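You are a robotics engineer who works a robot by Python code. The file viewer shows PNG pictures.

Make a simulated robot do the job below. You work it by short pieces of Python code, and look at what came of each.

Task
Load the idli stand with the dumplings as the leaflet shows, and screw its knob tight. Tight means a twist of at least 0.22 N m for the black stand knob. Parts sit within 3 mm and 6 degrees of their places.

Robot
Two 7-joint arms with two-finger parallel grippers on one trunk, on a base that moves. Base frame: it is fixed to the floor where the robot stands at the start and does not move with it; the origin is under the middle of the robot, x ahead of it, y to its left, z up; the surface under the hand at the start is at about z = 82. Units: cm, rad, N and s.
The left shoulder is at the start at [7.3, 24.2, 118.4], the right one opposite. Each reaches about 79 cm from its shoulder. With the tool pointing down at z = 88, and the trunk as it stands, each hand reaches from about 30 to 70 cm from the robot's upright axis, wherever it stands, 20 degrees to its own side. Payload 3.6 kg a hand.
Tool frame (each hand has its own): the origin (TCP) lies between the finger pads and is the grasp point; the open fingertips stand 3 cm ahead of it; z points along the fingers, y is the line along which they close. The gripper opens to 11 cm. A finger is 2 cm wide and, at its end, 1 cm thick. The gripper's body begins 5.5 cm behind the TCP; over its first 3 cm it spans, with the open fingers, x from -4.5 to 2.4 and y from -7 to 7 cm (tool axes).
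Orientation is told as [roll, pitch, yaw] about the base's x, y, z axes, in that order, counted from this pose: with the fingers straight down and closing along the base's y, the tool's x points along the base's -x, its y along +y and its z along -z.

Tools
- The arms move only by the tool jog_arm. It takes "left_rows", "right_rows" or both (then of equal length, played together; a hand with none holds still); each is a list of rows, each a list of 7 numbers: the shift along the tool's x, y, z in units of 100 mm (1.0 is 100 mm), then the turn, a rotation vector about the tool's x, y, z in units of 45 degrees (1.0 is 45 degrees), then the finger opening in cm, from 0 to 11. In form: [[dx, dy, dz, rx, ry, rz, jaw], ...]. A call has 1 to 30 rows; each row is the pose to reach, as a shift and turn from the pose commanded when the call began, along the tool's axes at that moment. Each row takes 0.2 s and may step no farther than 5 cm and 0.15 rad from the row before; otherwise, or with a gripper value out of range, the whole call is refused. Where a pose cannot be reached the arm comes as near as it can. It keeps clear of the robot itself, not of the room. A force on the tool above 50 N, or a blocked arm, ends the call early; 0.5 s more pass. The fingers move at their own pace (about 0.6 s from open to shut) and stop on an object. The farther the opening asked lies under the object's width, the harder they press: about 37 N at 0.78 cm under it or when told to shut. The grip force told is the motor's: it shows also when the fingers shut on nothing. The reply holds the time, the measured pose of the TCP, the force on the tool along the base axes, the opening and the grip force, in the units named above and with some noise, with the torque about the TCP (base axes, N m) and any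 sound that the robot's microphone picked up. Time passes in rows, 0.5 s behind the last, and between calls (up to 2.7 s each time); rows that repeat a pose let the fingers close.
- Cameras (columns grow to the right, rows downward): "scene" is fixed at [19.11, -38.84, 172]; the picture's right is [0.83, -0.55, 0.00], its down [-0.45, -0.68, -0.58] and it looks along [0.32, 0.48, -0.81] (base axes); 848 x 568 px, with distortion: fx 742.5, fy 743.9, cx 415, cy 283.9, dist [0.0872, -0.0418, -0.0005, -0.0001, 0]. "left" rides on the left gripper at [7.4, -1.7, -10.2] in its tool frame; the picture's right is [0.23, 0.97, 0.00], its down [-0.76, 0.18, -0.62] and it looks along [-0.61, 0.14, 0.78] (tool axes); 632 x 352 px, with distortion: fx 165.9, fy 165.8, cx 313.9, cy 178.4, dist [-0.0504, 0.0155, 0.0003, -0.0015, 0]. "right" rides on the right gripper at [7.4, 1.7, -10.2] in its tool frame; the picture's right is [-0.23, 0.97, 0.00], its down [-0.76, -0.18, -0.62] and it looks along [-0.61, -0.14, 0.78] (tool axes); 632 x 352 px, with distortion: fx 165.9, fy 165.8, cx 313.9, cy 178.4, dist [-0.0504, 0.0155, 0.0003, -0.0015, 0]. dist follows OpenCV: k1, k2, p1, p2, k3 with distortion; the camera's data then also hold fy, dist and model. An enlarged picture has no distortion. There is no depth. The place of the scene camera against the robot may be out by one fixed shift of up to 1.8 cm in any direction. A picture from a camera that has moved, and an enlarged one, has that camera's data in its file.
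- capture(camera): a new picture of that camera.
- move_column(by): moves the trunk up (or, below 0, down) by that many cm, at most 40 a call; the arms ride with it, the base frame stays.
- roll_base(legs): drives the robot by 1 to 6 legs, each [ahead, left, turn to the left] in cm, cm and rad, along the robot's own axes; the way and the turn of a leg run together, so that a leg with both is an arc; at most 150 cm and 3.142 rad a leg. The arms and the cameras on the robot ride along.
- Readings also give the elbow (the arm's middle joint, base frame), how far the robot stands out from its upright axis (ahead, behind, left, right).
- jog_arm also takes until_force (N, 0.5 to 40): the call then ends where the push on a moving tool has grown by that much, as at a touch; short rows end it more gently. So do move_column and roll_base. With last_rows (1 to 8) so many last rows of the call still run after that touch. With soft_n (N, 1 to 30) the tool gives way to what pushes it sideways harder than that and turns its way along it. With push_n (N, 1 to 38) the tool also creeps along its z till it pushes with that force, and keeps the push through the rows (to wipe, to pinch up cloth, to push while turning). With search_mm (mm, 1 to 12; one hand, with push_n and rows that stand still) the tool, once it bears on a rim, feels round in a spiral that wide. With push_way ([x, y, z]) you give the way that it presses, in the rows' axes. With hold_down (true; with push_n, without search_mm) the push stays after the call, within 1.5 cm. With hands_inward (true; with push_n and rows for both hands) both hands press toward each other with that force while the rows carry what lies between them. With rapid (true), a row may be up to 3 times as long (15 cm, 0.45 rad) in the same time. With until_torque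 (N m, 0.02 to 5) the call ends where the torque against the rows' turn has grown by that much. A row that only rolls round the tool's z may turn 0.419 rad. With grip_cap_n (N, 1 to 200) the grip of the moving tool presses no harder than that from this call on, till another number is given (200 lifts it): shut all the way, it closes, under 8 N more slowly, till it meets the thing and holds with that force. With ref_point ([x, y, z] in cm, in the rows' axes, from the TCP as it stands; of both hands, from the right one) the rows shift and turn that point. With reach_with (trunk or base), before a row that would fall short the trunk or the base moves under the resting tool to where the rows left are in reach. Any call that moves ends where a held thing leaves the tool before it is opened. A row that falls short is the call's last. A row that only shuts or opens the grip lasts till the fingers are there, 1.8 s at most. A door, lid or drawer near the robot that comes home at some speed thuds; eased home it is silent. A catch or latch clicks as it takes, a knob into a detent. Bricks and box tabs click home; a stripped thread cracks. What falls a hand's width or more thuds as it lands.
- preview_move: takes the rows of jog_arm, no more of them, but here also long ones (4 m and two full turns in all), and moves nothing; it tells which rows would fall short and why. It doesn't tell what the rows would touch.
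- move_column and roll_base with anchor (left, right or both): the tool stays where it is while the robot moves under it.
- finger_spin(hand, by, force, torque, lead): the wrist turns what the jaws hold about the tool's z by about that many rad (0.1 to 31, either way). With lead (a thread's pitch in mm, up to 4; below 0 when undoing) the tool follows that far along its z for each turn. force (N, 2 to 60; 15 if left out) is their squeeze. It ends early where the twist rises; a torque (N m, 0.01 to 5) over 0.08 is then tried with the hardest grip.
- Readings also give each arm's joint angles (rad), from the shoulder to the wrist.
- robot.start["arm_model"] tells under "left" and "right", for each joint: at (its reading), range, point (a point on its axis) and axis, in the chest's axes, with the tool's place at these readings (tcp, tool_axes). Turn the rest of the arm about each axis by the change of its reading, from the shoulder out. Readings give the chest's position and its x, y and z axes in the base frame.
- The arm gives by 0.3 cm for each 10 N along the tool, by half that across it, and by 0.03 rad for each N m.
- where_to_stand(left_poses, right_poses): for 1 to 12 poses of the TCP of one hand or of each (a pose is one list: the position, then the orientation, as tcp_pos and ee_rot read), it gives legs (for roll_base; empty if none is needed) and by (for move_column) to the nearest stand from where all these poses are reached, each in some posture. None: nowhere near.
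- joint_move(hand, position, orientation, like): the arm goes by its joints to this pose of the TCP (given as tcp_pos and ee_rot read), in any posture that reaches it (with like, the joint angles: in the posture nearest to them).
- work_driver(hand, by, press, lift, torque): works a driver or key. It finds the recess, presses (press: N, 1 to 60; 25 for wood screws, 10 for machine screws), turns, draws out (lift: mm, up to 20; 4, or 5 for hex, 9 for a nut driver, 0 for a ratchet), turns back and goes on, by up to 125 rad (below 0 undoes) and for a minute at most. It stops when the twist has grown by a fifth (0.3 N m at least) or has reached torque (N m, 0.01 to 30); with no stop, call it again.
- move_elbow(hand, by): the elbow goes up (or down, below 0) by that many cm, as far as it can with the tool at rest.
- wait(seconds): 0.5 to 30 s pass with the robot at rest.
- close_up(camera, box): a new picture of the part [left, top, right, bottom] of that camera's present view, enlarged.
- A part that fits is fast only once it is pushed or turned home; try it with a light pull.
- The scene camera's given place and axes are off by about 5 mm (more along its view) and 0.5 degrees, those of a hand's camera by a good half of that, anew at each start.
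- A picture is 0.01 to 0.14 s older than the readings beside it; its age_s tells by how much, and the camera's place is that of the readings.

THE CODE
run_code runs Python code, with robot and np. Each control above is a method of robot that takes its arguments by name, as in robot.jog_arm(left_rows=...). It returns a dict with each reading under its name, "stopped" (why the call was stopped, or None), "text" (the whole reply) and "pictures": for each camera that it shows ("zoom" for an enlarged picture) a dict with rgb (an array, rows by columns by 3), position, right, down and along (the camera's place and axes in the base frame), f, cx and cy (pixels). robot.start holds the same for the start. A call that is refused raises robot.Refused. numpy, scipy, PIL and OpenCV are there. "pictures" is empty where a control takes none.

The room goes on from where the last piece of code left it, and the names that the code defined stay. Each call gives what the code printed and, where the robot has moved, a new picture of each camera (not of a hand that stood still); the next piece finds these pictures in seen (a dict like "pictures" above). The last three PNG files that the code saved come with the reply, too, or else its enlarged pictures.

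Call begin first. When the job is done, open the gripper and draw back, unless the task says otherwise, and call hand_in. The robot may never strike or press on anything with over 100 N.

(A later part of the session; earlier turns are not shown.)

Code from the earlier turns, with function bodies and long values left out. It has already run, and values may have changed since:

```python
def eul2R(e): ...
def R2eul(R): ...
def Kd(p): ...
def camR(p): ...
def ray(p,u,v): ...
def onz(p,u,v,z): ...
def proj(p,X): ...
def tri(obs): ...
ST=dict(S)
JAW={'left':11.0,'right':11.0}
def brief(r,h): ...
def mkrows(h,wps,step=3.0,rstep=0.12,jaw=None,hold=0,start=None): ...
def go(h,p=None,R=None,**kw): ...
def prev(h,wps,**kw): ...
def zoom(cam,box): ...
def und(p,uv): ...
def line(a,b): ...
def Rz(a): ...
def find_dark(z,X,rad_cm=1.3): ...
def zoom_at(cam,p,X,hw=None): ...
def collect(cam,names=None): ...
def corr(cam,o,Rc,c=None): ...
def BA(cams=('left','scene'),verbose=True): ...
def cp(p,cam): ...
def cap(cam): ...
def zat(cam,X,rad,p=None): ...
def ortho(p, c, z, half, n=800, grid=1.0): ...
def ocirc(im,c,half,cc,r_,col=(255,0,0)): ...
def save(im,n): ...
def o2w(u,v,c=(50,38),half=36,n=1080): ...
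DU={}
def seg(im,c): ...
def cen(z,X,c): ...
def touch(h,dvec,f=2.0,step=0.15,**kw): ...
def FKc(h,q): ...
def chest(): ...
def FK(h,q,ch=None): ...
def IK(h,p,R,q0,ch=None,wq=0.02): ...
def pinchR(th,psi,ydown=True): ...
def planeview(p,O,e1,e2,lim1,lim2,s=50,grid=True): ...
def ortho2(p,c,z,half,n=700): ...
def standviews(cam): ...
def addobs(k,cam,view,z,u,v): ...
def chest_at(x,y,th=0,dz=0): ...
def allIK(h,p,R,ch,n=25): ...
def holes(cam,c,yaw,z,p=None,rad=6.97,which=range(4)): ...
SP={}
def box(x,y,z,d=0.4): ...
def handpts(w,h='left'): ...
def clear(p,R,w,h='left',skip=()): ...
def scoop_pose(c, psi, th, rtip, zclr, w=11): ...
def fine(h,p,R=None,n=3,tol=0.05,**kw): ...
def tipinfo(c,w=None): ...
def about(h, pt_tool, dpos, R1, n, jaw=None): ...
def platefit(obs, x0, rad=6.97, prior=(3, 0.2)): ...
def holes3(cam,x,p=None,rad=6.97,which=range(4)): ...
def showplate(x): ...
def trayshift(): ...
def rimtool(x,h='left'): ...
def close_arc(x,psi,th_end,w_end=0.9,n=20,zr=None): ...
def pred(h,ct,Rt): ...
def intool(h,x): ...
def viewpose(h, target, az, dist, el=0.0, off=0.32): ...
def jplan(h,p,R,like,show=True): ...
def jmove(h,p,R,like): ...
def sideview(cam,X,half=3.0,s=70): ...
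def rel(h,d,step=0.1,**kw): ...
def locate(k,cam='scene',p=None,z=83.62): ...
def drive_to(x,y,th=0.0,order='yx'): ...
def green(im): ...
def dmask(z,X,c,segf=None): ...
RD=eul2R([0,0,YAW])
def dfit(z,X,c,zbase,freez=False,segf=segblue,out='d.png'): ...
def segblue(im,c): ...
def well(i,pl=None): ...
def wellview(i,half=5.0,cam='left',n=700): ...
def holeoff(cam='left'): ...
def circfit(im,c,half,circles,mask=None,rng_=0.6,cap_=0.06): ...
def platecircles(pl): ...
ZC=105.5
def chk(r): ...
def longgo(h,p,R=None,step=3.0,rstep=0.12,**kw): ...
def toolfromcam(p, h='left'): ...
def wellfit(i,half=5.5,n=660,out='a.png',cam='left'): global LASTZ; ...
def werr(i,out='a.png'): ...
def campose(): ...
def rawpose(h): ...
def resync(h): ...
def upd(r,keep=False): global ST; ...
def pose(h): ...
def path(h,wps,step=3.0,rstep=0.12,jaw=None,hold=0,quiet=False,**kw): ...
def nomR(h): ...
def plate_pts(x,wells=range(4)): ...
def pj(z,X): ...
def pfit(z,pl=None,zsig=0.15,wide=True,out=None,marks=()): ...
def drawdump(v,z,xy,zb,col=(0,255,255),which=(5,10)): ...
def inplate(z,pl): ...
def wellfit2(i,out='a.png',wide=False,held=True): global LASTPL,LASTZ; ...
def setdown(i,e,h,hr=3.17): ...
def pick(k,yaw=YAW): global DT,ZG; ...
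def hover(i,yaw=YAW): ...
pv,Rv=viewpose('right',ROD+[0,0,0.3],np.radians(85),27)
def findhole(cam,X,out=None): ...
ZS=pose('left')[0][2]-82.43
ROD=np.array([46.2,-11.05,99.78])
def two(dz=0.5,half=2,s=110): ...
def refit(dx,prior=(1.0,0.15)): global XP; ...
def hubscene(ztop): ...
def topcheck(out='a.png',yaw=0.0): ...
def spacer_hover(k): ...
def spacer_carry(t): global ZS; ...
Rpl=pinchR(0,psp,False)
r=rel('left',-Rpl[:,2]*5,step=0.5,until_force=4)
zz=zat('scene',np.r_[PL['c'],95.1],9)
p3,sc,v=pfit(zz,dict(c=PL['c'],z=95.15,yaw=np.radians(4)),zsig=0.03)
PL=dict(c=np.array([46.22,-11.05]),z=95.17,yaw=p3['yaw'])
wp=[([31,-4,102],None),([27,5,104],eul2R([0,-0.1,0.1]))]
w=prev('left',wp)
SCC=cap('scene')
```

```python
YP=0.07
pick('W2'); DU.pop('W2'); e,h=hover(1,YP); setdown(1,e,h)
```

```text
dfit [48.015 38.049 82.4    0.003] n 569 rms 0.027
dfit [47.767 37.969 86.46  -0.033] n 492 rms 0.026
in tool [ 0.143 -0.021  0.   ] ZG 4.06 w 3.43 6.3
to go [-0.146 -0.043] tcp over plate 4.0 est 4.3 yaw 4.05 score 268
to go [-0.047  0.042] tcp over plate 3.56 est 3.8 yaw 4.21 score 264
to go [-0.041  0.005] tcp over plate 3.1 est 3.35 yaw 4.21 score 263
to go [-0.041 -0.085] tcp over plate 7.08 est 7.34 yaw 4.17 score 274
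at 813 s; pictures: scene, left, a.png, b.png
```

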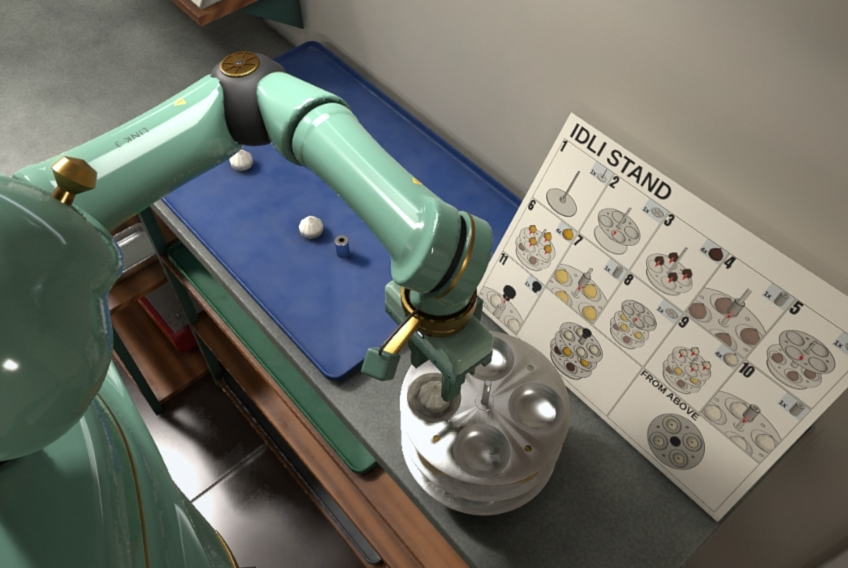

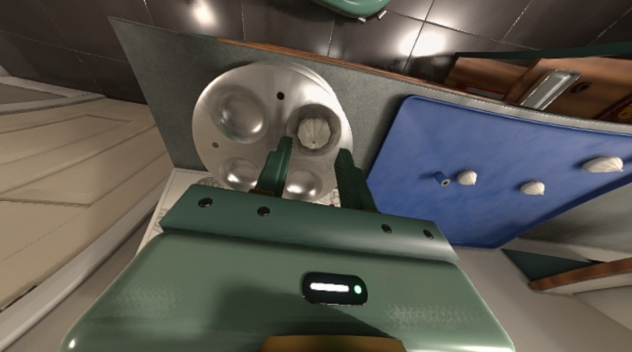

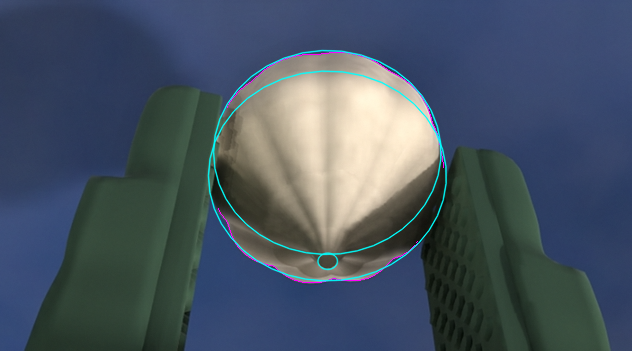

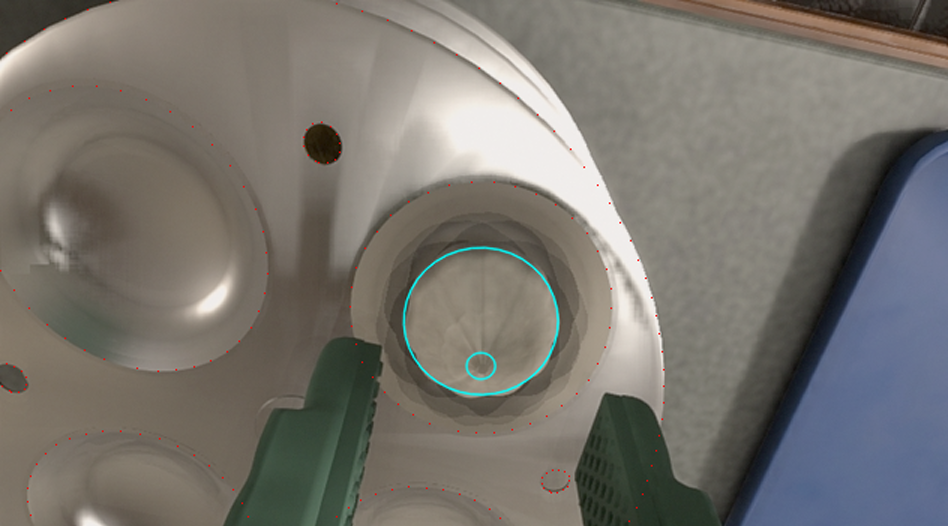

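```python
PL['z']=95.27
pick('W1'); DU.pop('W1'); e,h=hover(3,YP); setdown(3,e,h)
```

```text
dfit [46.416 31.592 82.4   -0.004] n 570 rms 0.027
dfit [46.533 31.704 86.327 -0.008] n 483 rms 0.027
in tool [-0.035 -0.003  0.   ] ZG 4.11 w 3.46 4.3
to go [ 0.013 -0.177] tcp over plate 4.35 est 4.33 yaw 4.19 score 280
to go [-0.099  0.014] tcp over plate 3.49 est 3.46 yaw 4.2 score 287
to go [0.027 0.106] tcp over plate 3.2 est 3.1 yaw 4.18 score 273
to go [-0.052  0.027] tcp over plate 3.13 est 3.1 yaw 4.17 score 284
to go [ 0.019 -0.059] tcp over plate 7.06 est 7.15 yaw 4.15 score 324
at 841 s; pictures: scene, left, a.png, b.png
```

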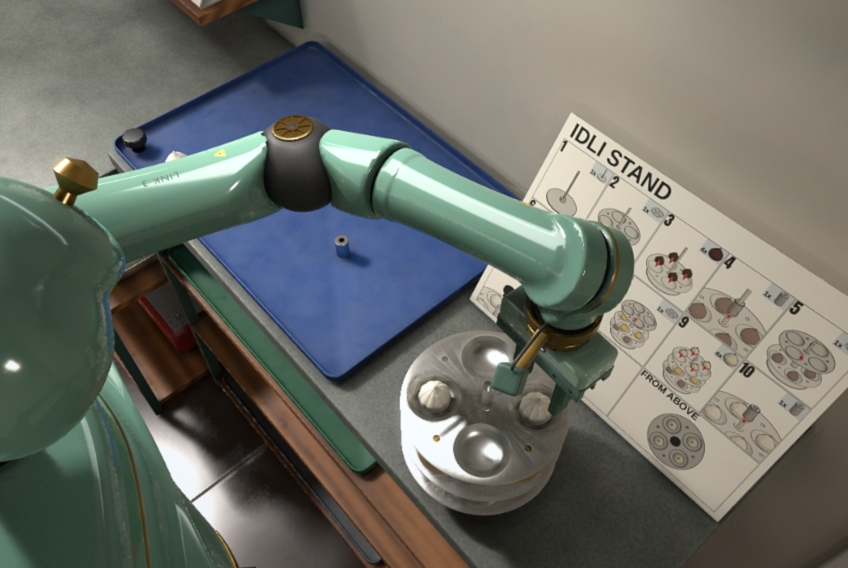

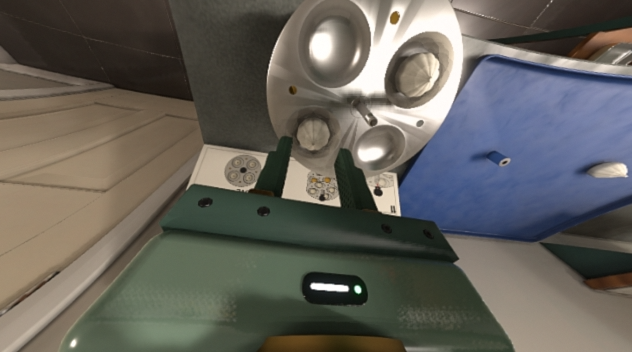

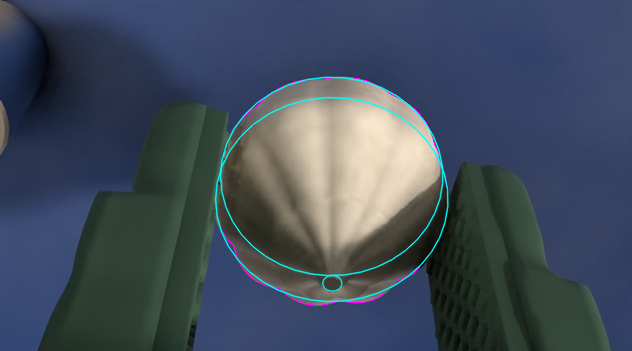

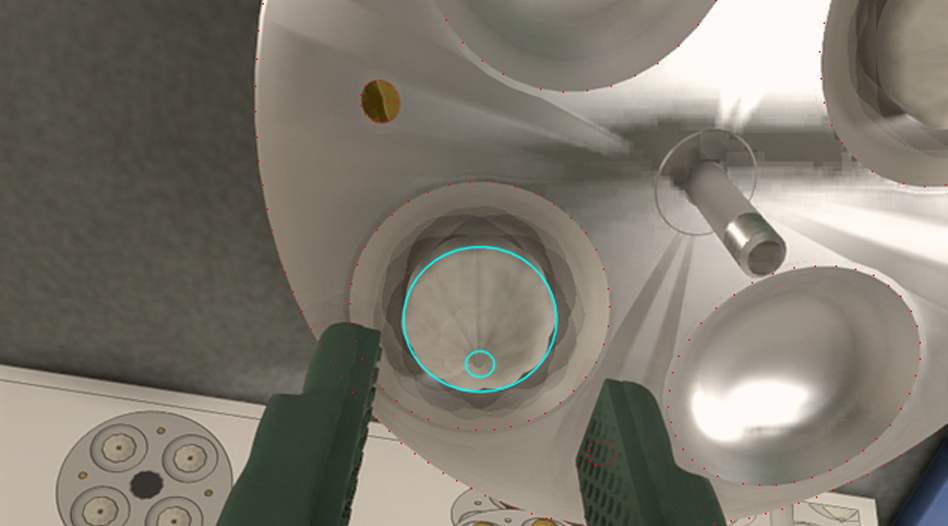

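```python
pick('W3'); DU.pop('W3'); e,h=hover(2,YP); setdown(2,e,h)
```

```text
dfit [44.174 50.302 82.4   -0.003] n 580 rms 0.027
dfit [44.161 50.246 86.222 -0.033] n 502 rms 0.033
in tool [-0.101 -0.042  0.   ] ZG 4.14 w 3.46 6.0
to go [-0.311 -0.079] tcp over plate 4.2 est 4.15 yaw 4.18 score 291
to go [ 0.073 -0.13 ] tcp over plate 3.42 est 3.43 yaw 4.19 score 281
to go [-0.127 -0.016] tcp over plate 3.17 est 3.18 yaw 4.07 score 277
to go [-0.058 -0.053] tcp over plate 3.15 est 3.16 yaw 4.66 score 237
to go [0.019 0.006] tcp over plate 7.08 est 7.16 yaw 4.17 score 301
at 871 s; pictures: scene, left, a.png, b.png
```

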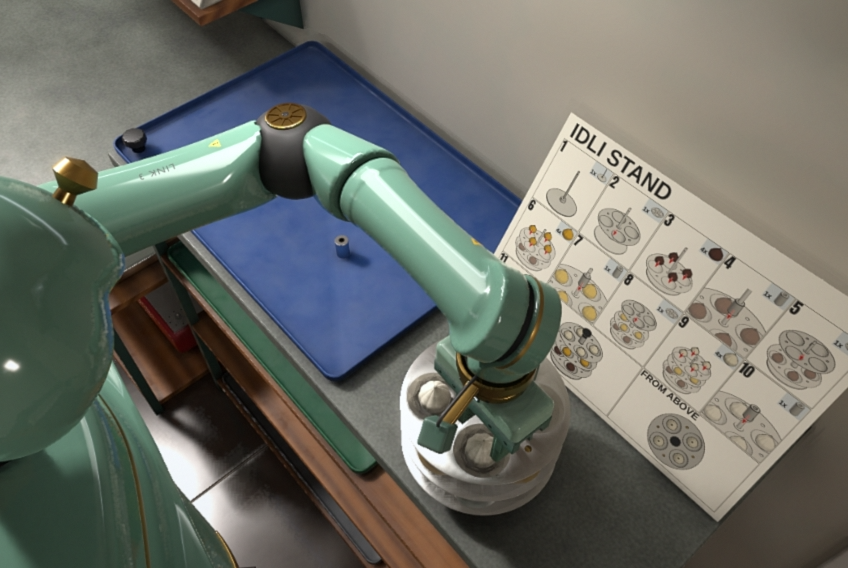

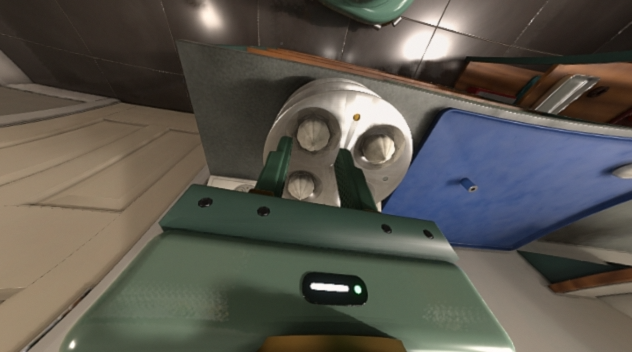

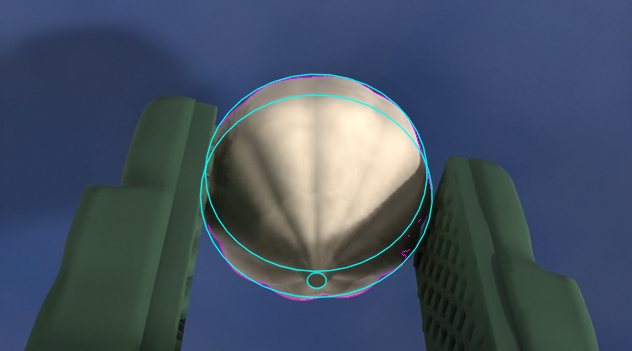

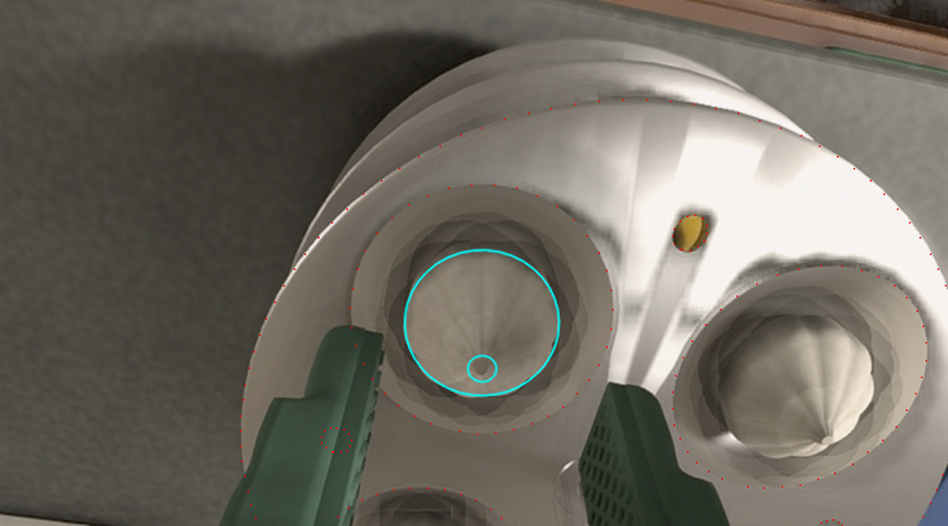

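```python
assert 'W3' not in DU and ST['left_grip_width']>3.8 and pose('left')[0][2]>101
pick('W4'); DU.pop('W4'); e,h=hover(0,YP); setdown(0,e,h)
chk(rel('left',[0,0,ZC+3-pose('left')[0][2]],step=1.2,until_force=5,quiet=True))
topcheck('c.png')
```

```text
dfit [35.299 55.515 82.4   -0.01 ] n 572 rms 0.027
dfit [35.203 55.573 86.135 -0.018] n 488 rms 0.031
in tool [ 0.227 -0.009  0.   ] ZG 4.09 w 3.45 7.9
to go [-0.151 -0.014] tcp over plate 4.21 est 4.26 yaw 4.16 score 238
to go [0.007 0.091] tcp over plate 3.54 est 3.55 yaw 4.27 score 234
to go [-0.036  0.001] tcp over plate 3.13 est 3.14 yaw 4.26 score 225
to go [0.083 0.021] tcp over plate 7.07 est 7.13 yaw 4.18 score 247
{'c': array([ 46.118, -11.141]), 'z': np.float64(95.29250193372849), 'yaw': np.float64(0.07173938516909553)} 4.110363995052586 593.2925560050627
at 905 s; pictures: scene, left, a.png, b.png, c.png
```

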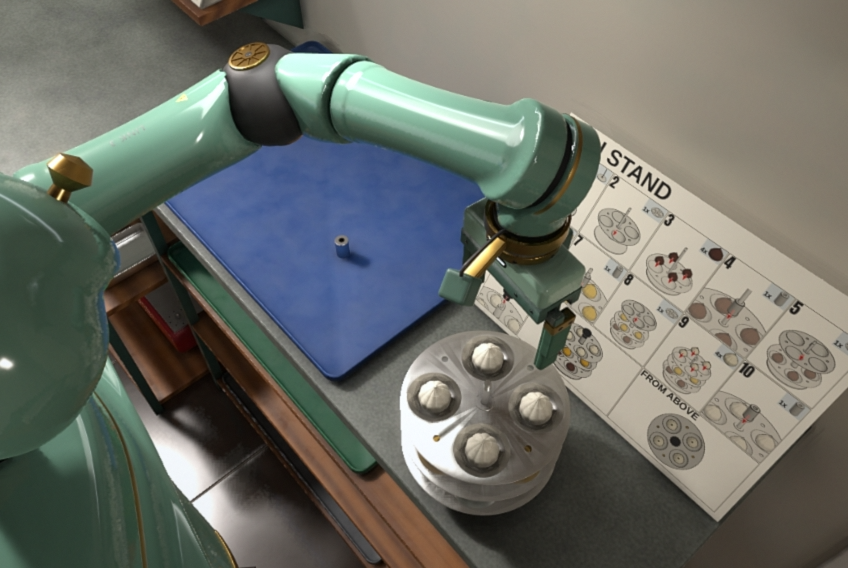

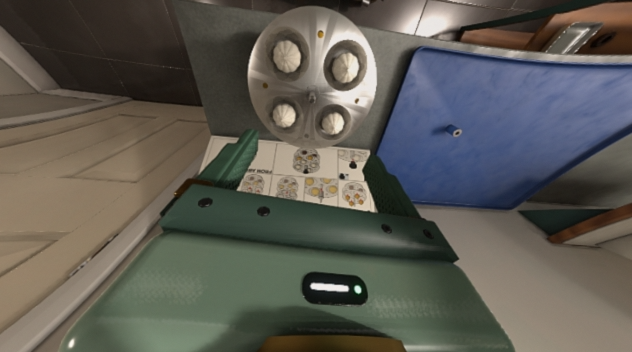

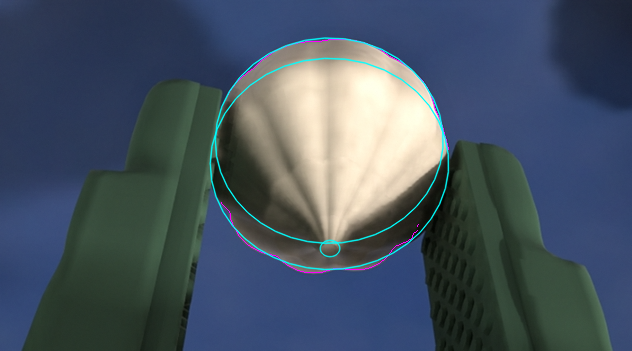

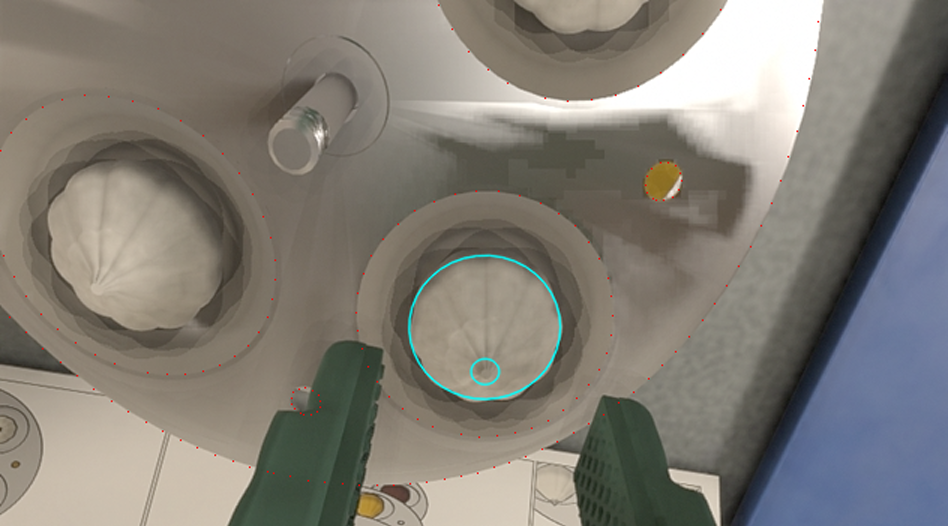

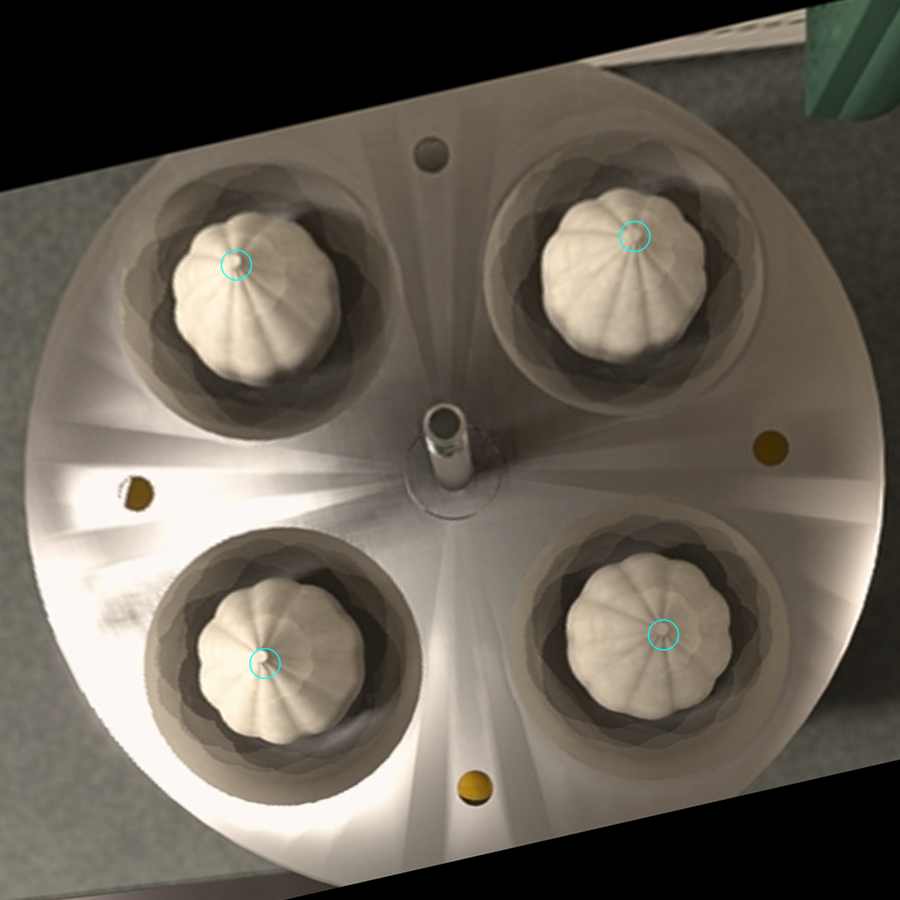

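```python
import inspect
print(SP,ROD,PL,ZC,JAW)
print(pose('left'),pose('right'))
```

```text
{2: array([48.287, 25.269, 85.427])} [ 46.2  -11.05  99.78] {'c': array([ 46.22, -11.05]), 'z': 95.27, 'yaw': np.float64(0.07173938516909553)} 105.5 {'left': 10, 'right': 11.0}
(array([ 48.146, -10.31 , 111.92 ]), array([[-1., -0., -0.],
       [-0.,  1., -0.],
       [ 0., -0., -1.]])) (array([ 40.62, -40.93, 106.79]), array([[-0.027, -0.996,  0.086],
       [-0.332,  0.09 ,  0.939],
       [-0.943, -0.003, -0.333]]))
at 905 s; pictures: none, as the robot has not moved
```

```python
t=spacer_hover(2)
```

```text
[48.247 25.229] [48.261 25.16 ]
at 910 s; pictures: scene, left, a.png
```

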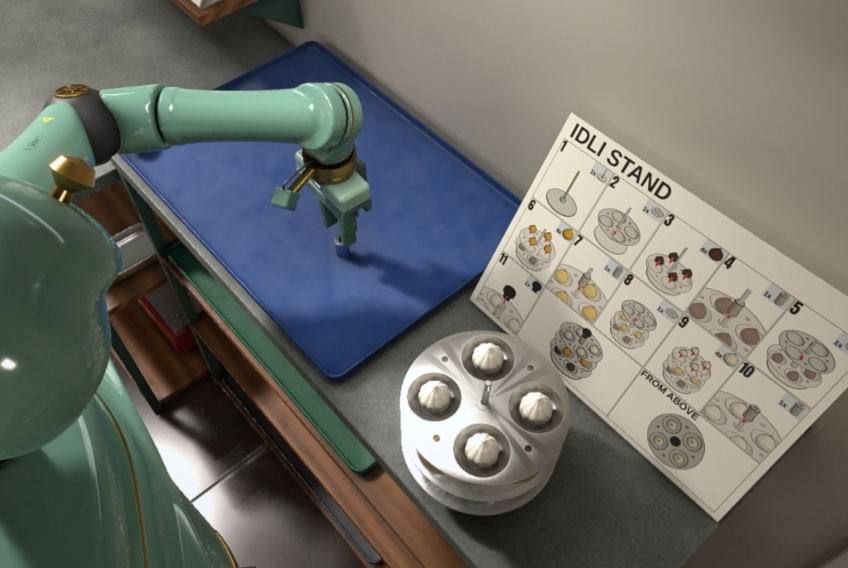

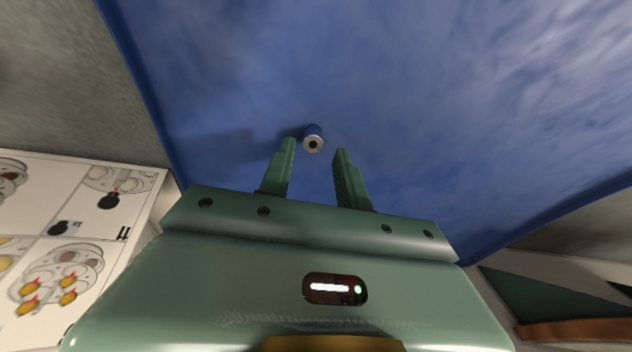

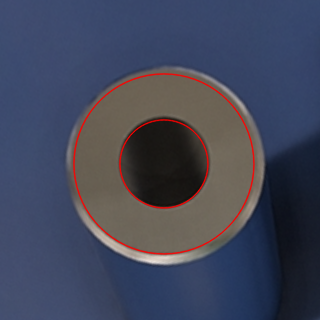

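```python
print(pv,R2eul(Rv))
r=go('right',pv,Rv,step=2,hold=2)
spacer_carry(t); print(ZS)
```

```text
[ 46.612 -26.057 103.694] [ 0.    -1.231  1.484]
t 912.4 right pos [46.56, -25.94, 103.74] rot [-0.012, -1.234, 1.492] F [-0.3, -0.3, -0.3] T [0.0, -0.02, 0.02] w 10.99 gf 0.0 stop None
   >> ["right joints allow a turn about the tool's z of: [1.571, -4.712]"]
t 916.8 left pos [48.25, 25.21, 86.96] rot [-0.004, 0.002, 0.069] F [1.0, 0.1, -0.8] T [0.02, -0.01, -0.02] w 1.91 gf 13.7 stop None
   >> ["left joints allow a turn about the tool's z of: [4.363, -1.571]"]
t 925.5 left pos [46.21, -11.05, 104.99] rot [-0.001, 0.001, 0.068] F [-0.7, 1.0, -0.5] T [0.01, -0.01, -0.01] w 1.91 gf 14.1 stop None
   >> ["left joints allow a turn about the tool's z of: [5.585, -1.571]"]
left picture right = [ 0.294 -0.956  0.   ]
right picture right = [ 0.995 -0.096  0.   ]
right picture right = [ 0.995 -0.096  0.   ]
4.517868999623701
at 926 s; pictures: scene, right, left, b.png, a.png
```

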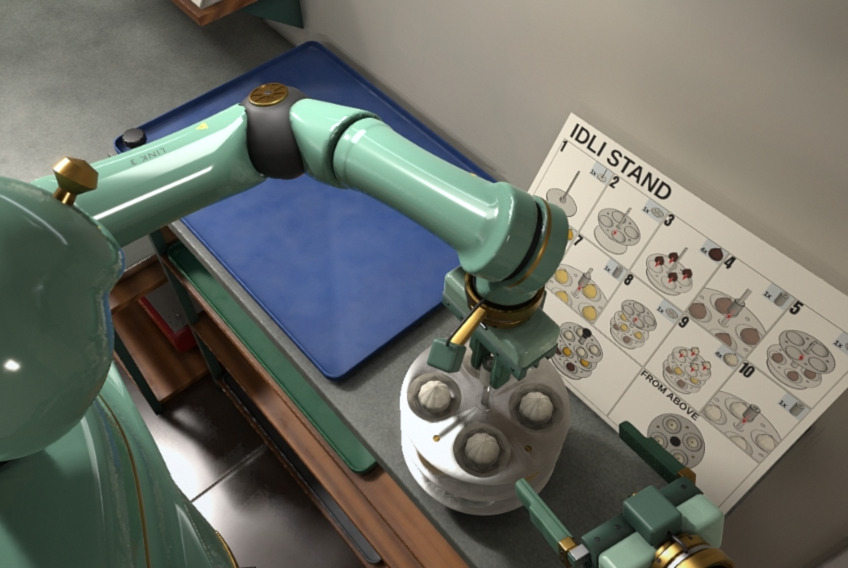

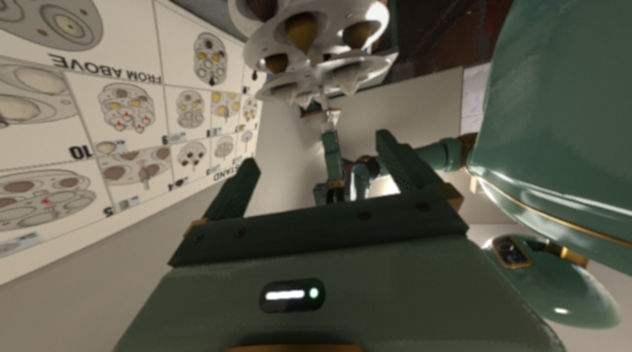

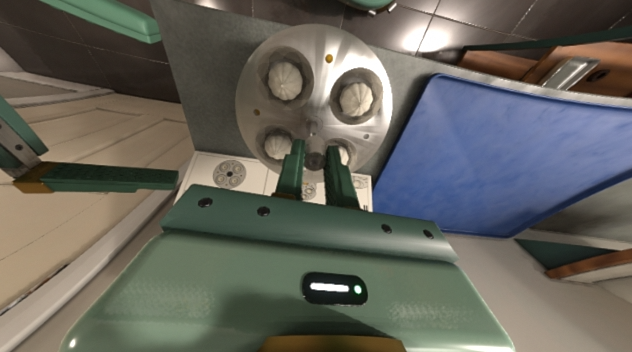

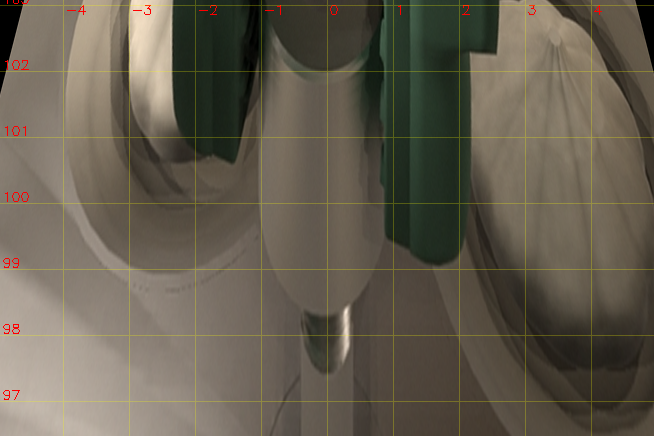

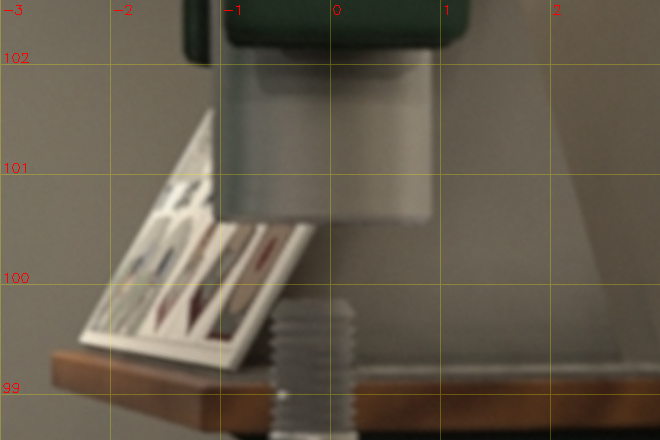

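```python
r=rel('left',[-0.09,-0.06,-0.4],step=0.1,hold=2,until_force=4)
two(0.5)
r=rel('left',[0,0,-1.2],step=0.12,hold=1,until_force=4)
print(pose('left')[0],pose('left')[0][2]-ZS)
```

```text
t 927.1 left pos [46.14, -11.03, 104.68] rot [-0.001, 0.0, 0.068] F [-0.3, 0.0, -0.5] T [-0.05, 0.0, 0.0] w 1.91 gf 14.2 stop None
   >> ["left joints allow a turn about the tool's z of: [5.585, -1.571]"]
left picture right = [ 0.273 -0.962  0.   ]
right picture right = [ 0.995 -0.095  0.   ]
t 929.5 left pos [45.97, -11.06, 103.66] rot [-0.003, 0.0, 0.068] F [0.6, -1.9, -1.4] T [-0.07, -0.06, -0.03] w 1.91 gf 14.9 stop stopped in row 9 (left hand): the force on the tool changed by as much as was asked; the commanded pose now lies on the row's line, as far along as the tool got
   >> ["left joints allow a turn about the tool's z of: [5.585, -1.571]", "stopped in row 9 (left hand): the force on the tool changed by as much as was asked; the commanded pose now lies on the row's line, as far along as the tool got"]
[ 45.97 -11.06 103.66] 99.1421310003763
at 930 s; pictures: scene, left, a.png
```

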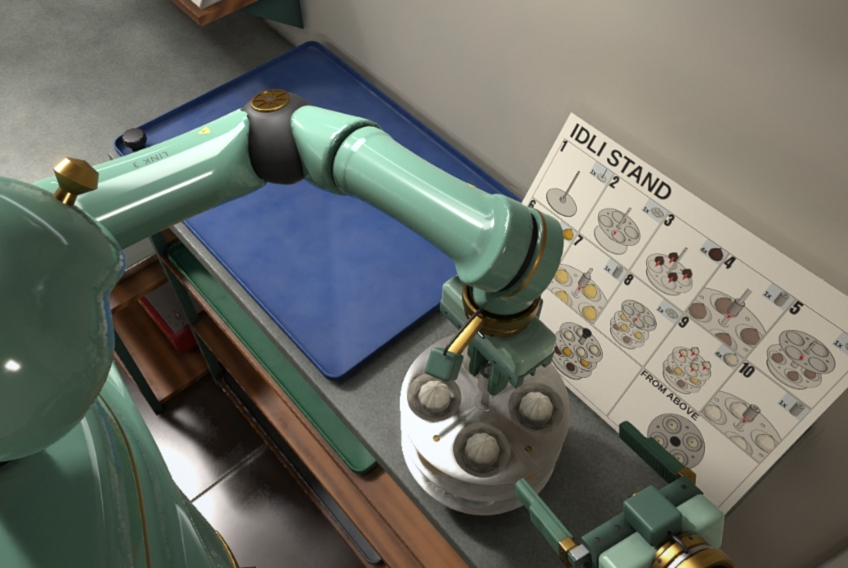

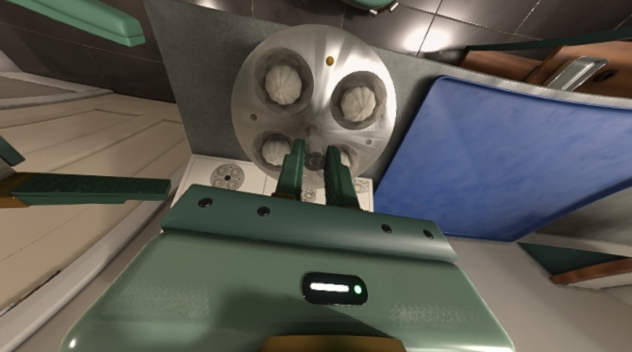

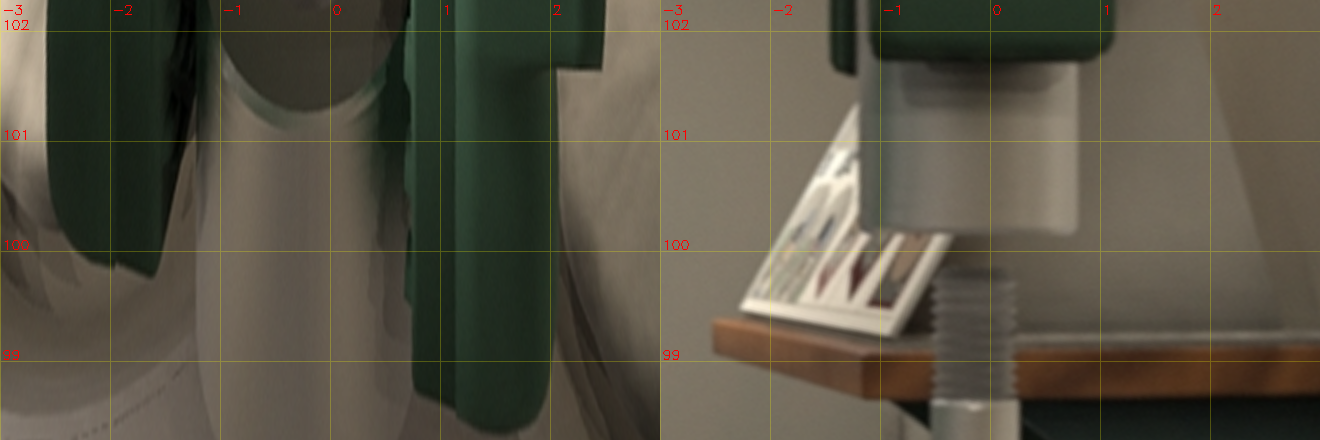

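```python
r=upd(robot.wait(seconds=0.7)); brief(r,'left')
save(np.hstack([sideview('left',ROD+[0,0,-2],2,110),sideview('right',ROD+[0,0,-0.5],2,110)]),'a.png')
```

```text
t 930.2 left pos [45.97, -11.06, 103.67] rot [-0.003, 0.0, 0.068] F [1.2, -1.1, 0.1] T [-0.04, -0.05, -0.01] w 1.91 gf 14.1 stop None
left picture right = [ 0.285 -0.958  0.   ]
right picture right = [ 0.995 -0.095  0.   ]
at 930 s; pictures: scene, a.png
```

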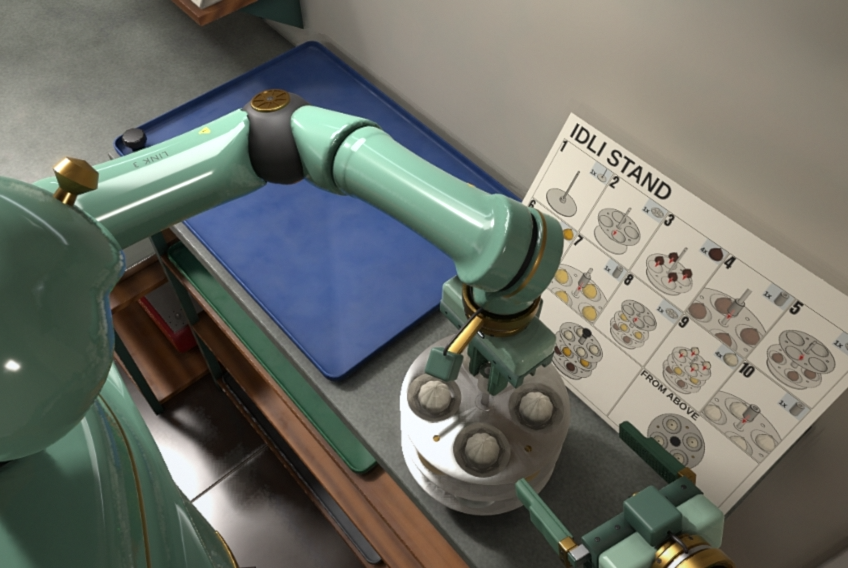

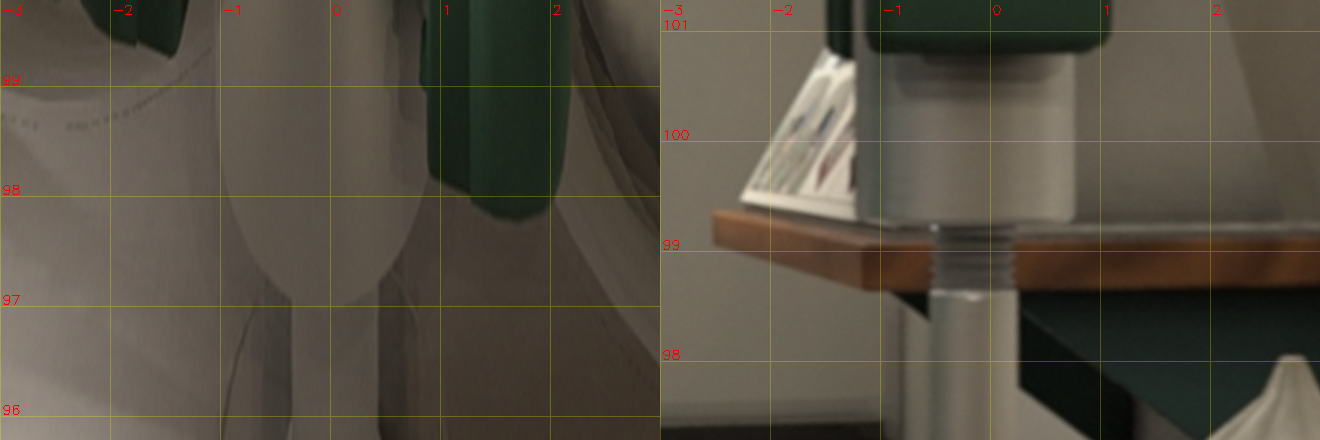

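```python
r=rel('left',[0.06,-0.08,0],step=0.05,hold=2,until_force=4)
r=rel('left',[0,0,-1.5],step=0.12,hold=1,until_force=4)
print(pose('left')[0],pose('left')[0][2]-ZS)
save(np.hstack([sideview('left',ROD+[0,0,-3.5],2,110),sideview('right',ROD+[0,0,-2.5],2,110)]),'a.png')
```

```text
t 931.4 left pos [46.14, -11.14, 103.77] rot [-0.001, 0.0, 0.068] F [-0.2, 0.0, 0.1] T [-0.01, 0.01, -0.01] w 1.91 gf 13.9 stop None
   >> ["left joints allow a turn about the tool's z of: [5.585, -1.571]"]
t 934.4 left pos [46.11, -11.08, 102.21] rot [-0.001, 0.0, 0.066] F [-0.6, -0.5, -0.7] T [0.01, -0.01, -0.02] w 1.91 gf 14.3 stop None
   >> ["left joints allow a turn about the tool's z of: [5.585, -1.571]"]
[ 46.086 -11.121 102.207] 97.68894493534724
left picture right = [ 0.305 -0.952  0.   ]
right picture right = [ 0.995 -0.096  0.   ]
at 934 s; pictures: scene, left, a.png
```

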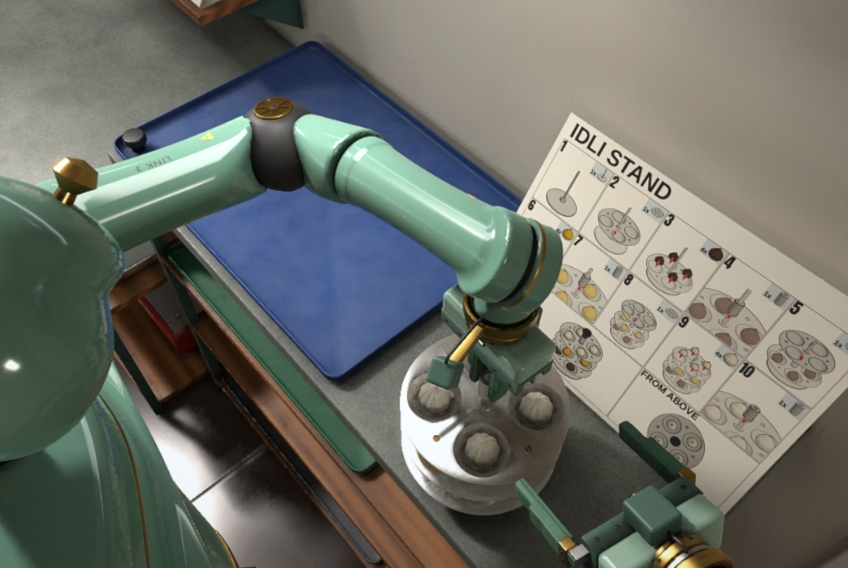

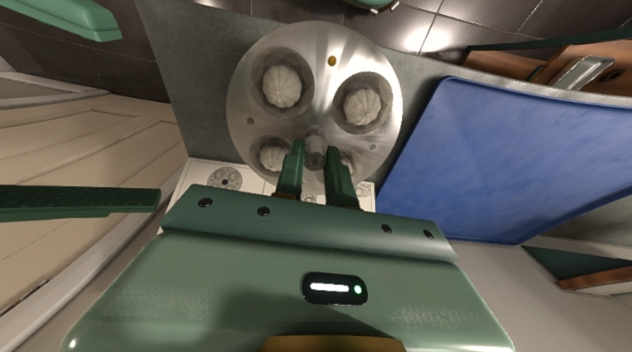

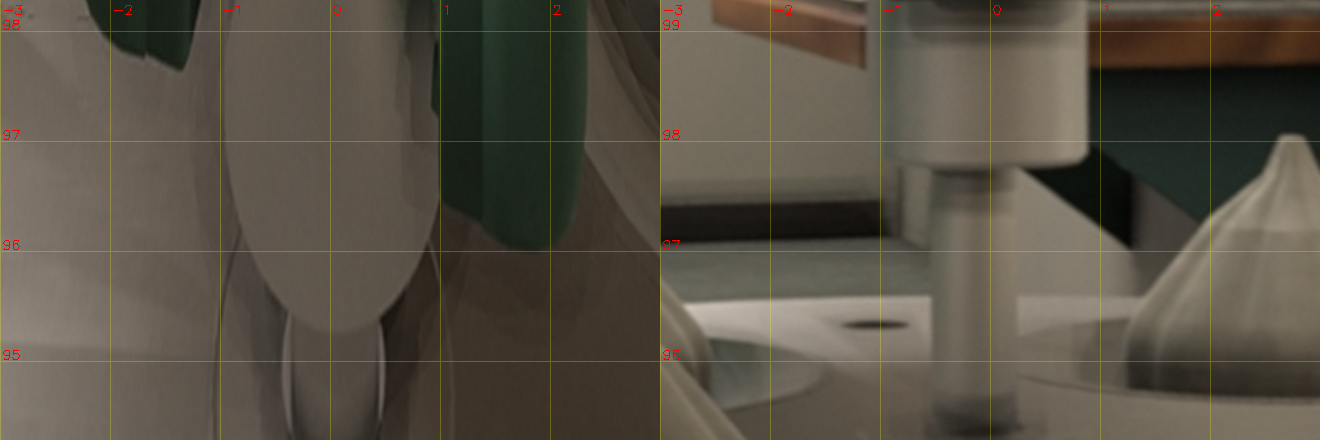

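```python
r=rel('left',[-0.02,0,-1.9],step=0.2,hold=1,until_force=4)
print(pose('left')[0][2]-ZS)
if not r['stopped']:
    r=touch('left',[0,0,-0.8],f=3,step=0.08)
    print(pose('left')[0][2]-ZS)
save(np.hstack([sideview('left',ROD+[0,0,-5],2,110),sideview('right',ROD+[0,0,-3.5],2,110)]),'a.png')
```

```text
t 936.8 left pos [46.04, -11.12, 100.35] rot [0.0, 0.003, 0.067] F [0.0, 0.0, 0.2] T [-0.01, -0.02, 0.02] w 1.91 gf 13.8 stop None
   >> ["left joints allow a turn about the tool's z of: [5.585, -1.571]"]
95.80001829363236
t 939.2 left pos [46.07, -11.08, 99.86] rot [0.0, 0.002, 0.067] F [0.1, -0.1, -0.4] T [-0.04, -0.04, -0.01] w 1.91 gf 13.7 stop stopped in row 9 (left hand): the force on the tool changed by as much as was asked; the commanded pose now lies on the row's line, as far along as the tool got
   >> ["left joints allow a turn about the tool's z of: [5.585, -1.571]", "stopped in row 9 (left hand): the force on the tool changed by as much as was asked; the commanded pose now lies on the row's line, as far along as the tool got"]
95.3421310003763
left picture right = [ 0.288 -0.958  0.   ]
right picture right = [ 0.995 -0.096  0.   ]
at 939 s; pictures: scene, left, a.png
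```

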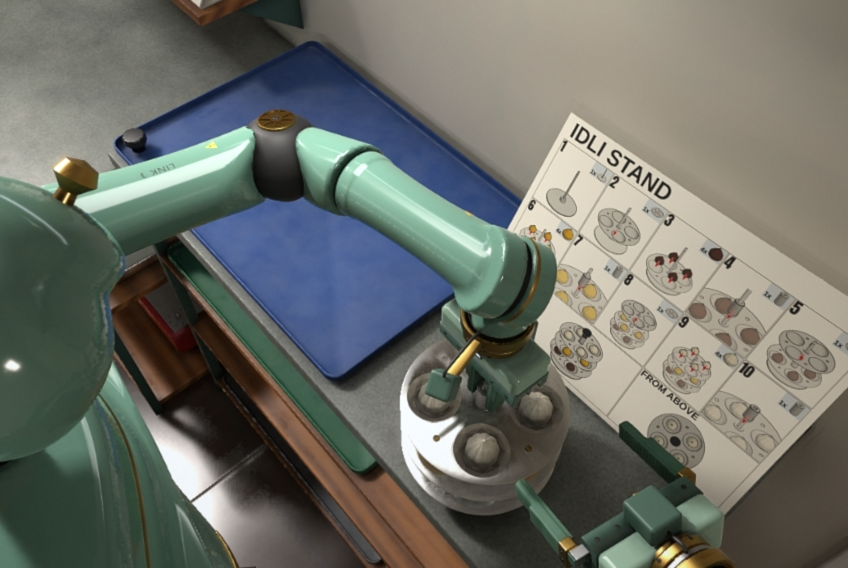

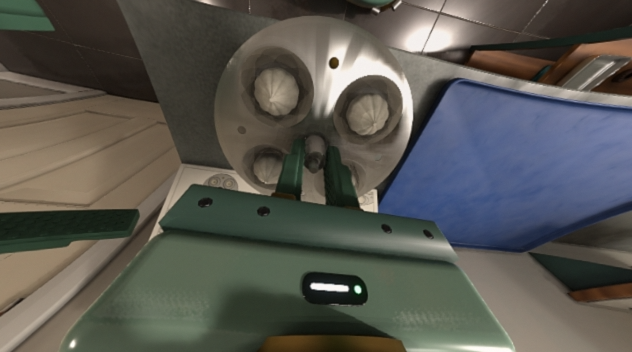

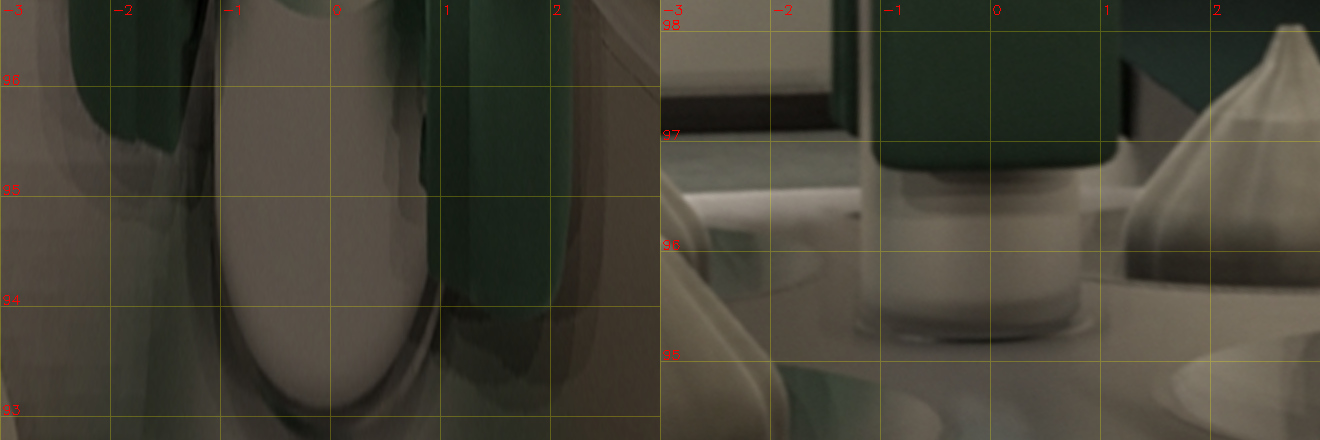

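```python
ROD_TOOL=pose('left')[0][:2].copy()
r=go('left',None,None,jaw=3.0,hold=4)
r=rel('left',[0,0,6],step=0.6,hold=1,until_force=4)
save(sideview('right',ROD+[0,0,-1.2],2,150),'a.png')
KN=np.array([31,62.5,85.5])
z=zat('scene',KN,4); save(z['rgb'],'b.png')
print(ST['text'])
```

```text
t 940.5 left pos [45.96, -11.13, 99.82] rot [0.0, 0.002, 0.067] F [-0.5, 0.0, -0.1] T [0.01, 0.02, 0.0] w 3.01 gf 0.1 stop None
   >> ["left joints allow a turn about the tool's z of: [5.585, -1.571]"]
t 943.4 left pos [46.08, -10.99, 105.84] rot [0.0, 0.002, 0.067] F [0.0, -0.4, 0.0] T [0.01, 0.02, 0.0] w 3.01 gf 0.0 stop None
   >> ["left joints allow a turn about the tool's z of: [5.585, -1.396]"]
right picture right = [ 0.995 -0.096  0.   ]
time_s: 943.4
left_tcp_pos: [46.08, -10.99, 105.84]
left_ee_rot: [0.0, 0.002, 0.067]
left_wrist_force: [0.0, -0.4, 0.0]
left_torque: [0.01, 0.02, 0.0]
left_grip_width: 3.01
left_grip_force: 0.0
left_joint angles: [1.77, 0.108, -1.401, 1.506, 2.367, -2.175, 2.243]
left_elbow: [38.55, 16.43, 119.81]
right_tcp_pos: [46.55, -25.93, 103.75]
right_ee_rot: [-0.012, -1.234, 1.492]
right_wrist_force: [0.8, -0.1, 0.3]
right_torque: [0.02, -0.01, 0.0]
right_grip_width: 10.99
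right_grip_force: 0.0
right_joint angles: [1.203, 1.141, -1.169, 1.868, -0.93, 0.997, 1.592]
right_elbow: [20.62, -59.4, 111.1]
left joints allow a turn about the tool's z of: [5.585, -1.396]
trunk travel left (down, up): [-29.4, 46.9]
robot x, y, heading: [-0.35, -7.91, -0.004]
stands out: [54.0, 32.2, 30.8, 58.6]
chest position: [5.34, -7.93, 118.05]
chest axes: [[0.9881, -0.0094, -0.1533], [0.0095, 1.0, 0.0001], [0.1533, -0.0015, 0.9882]]
at 943 s; pictures: scene, left, a.png, b.png
```

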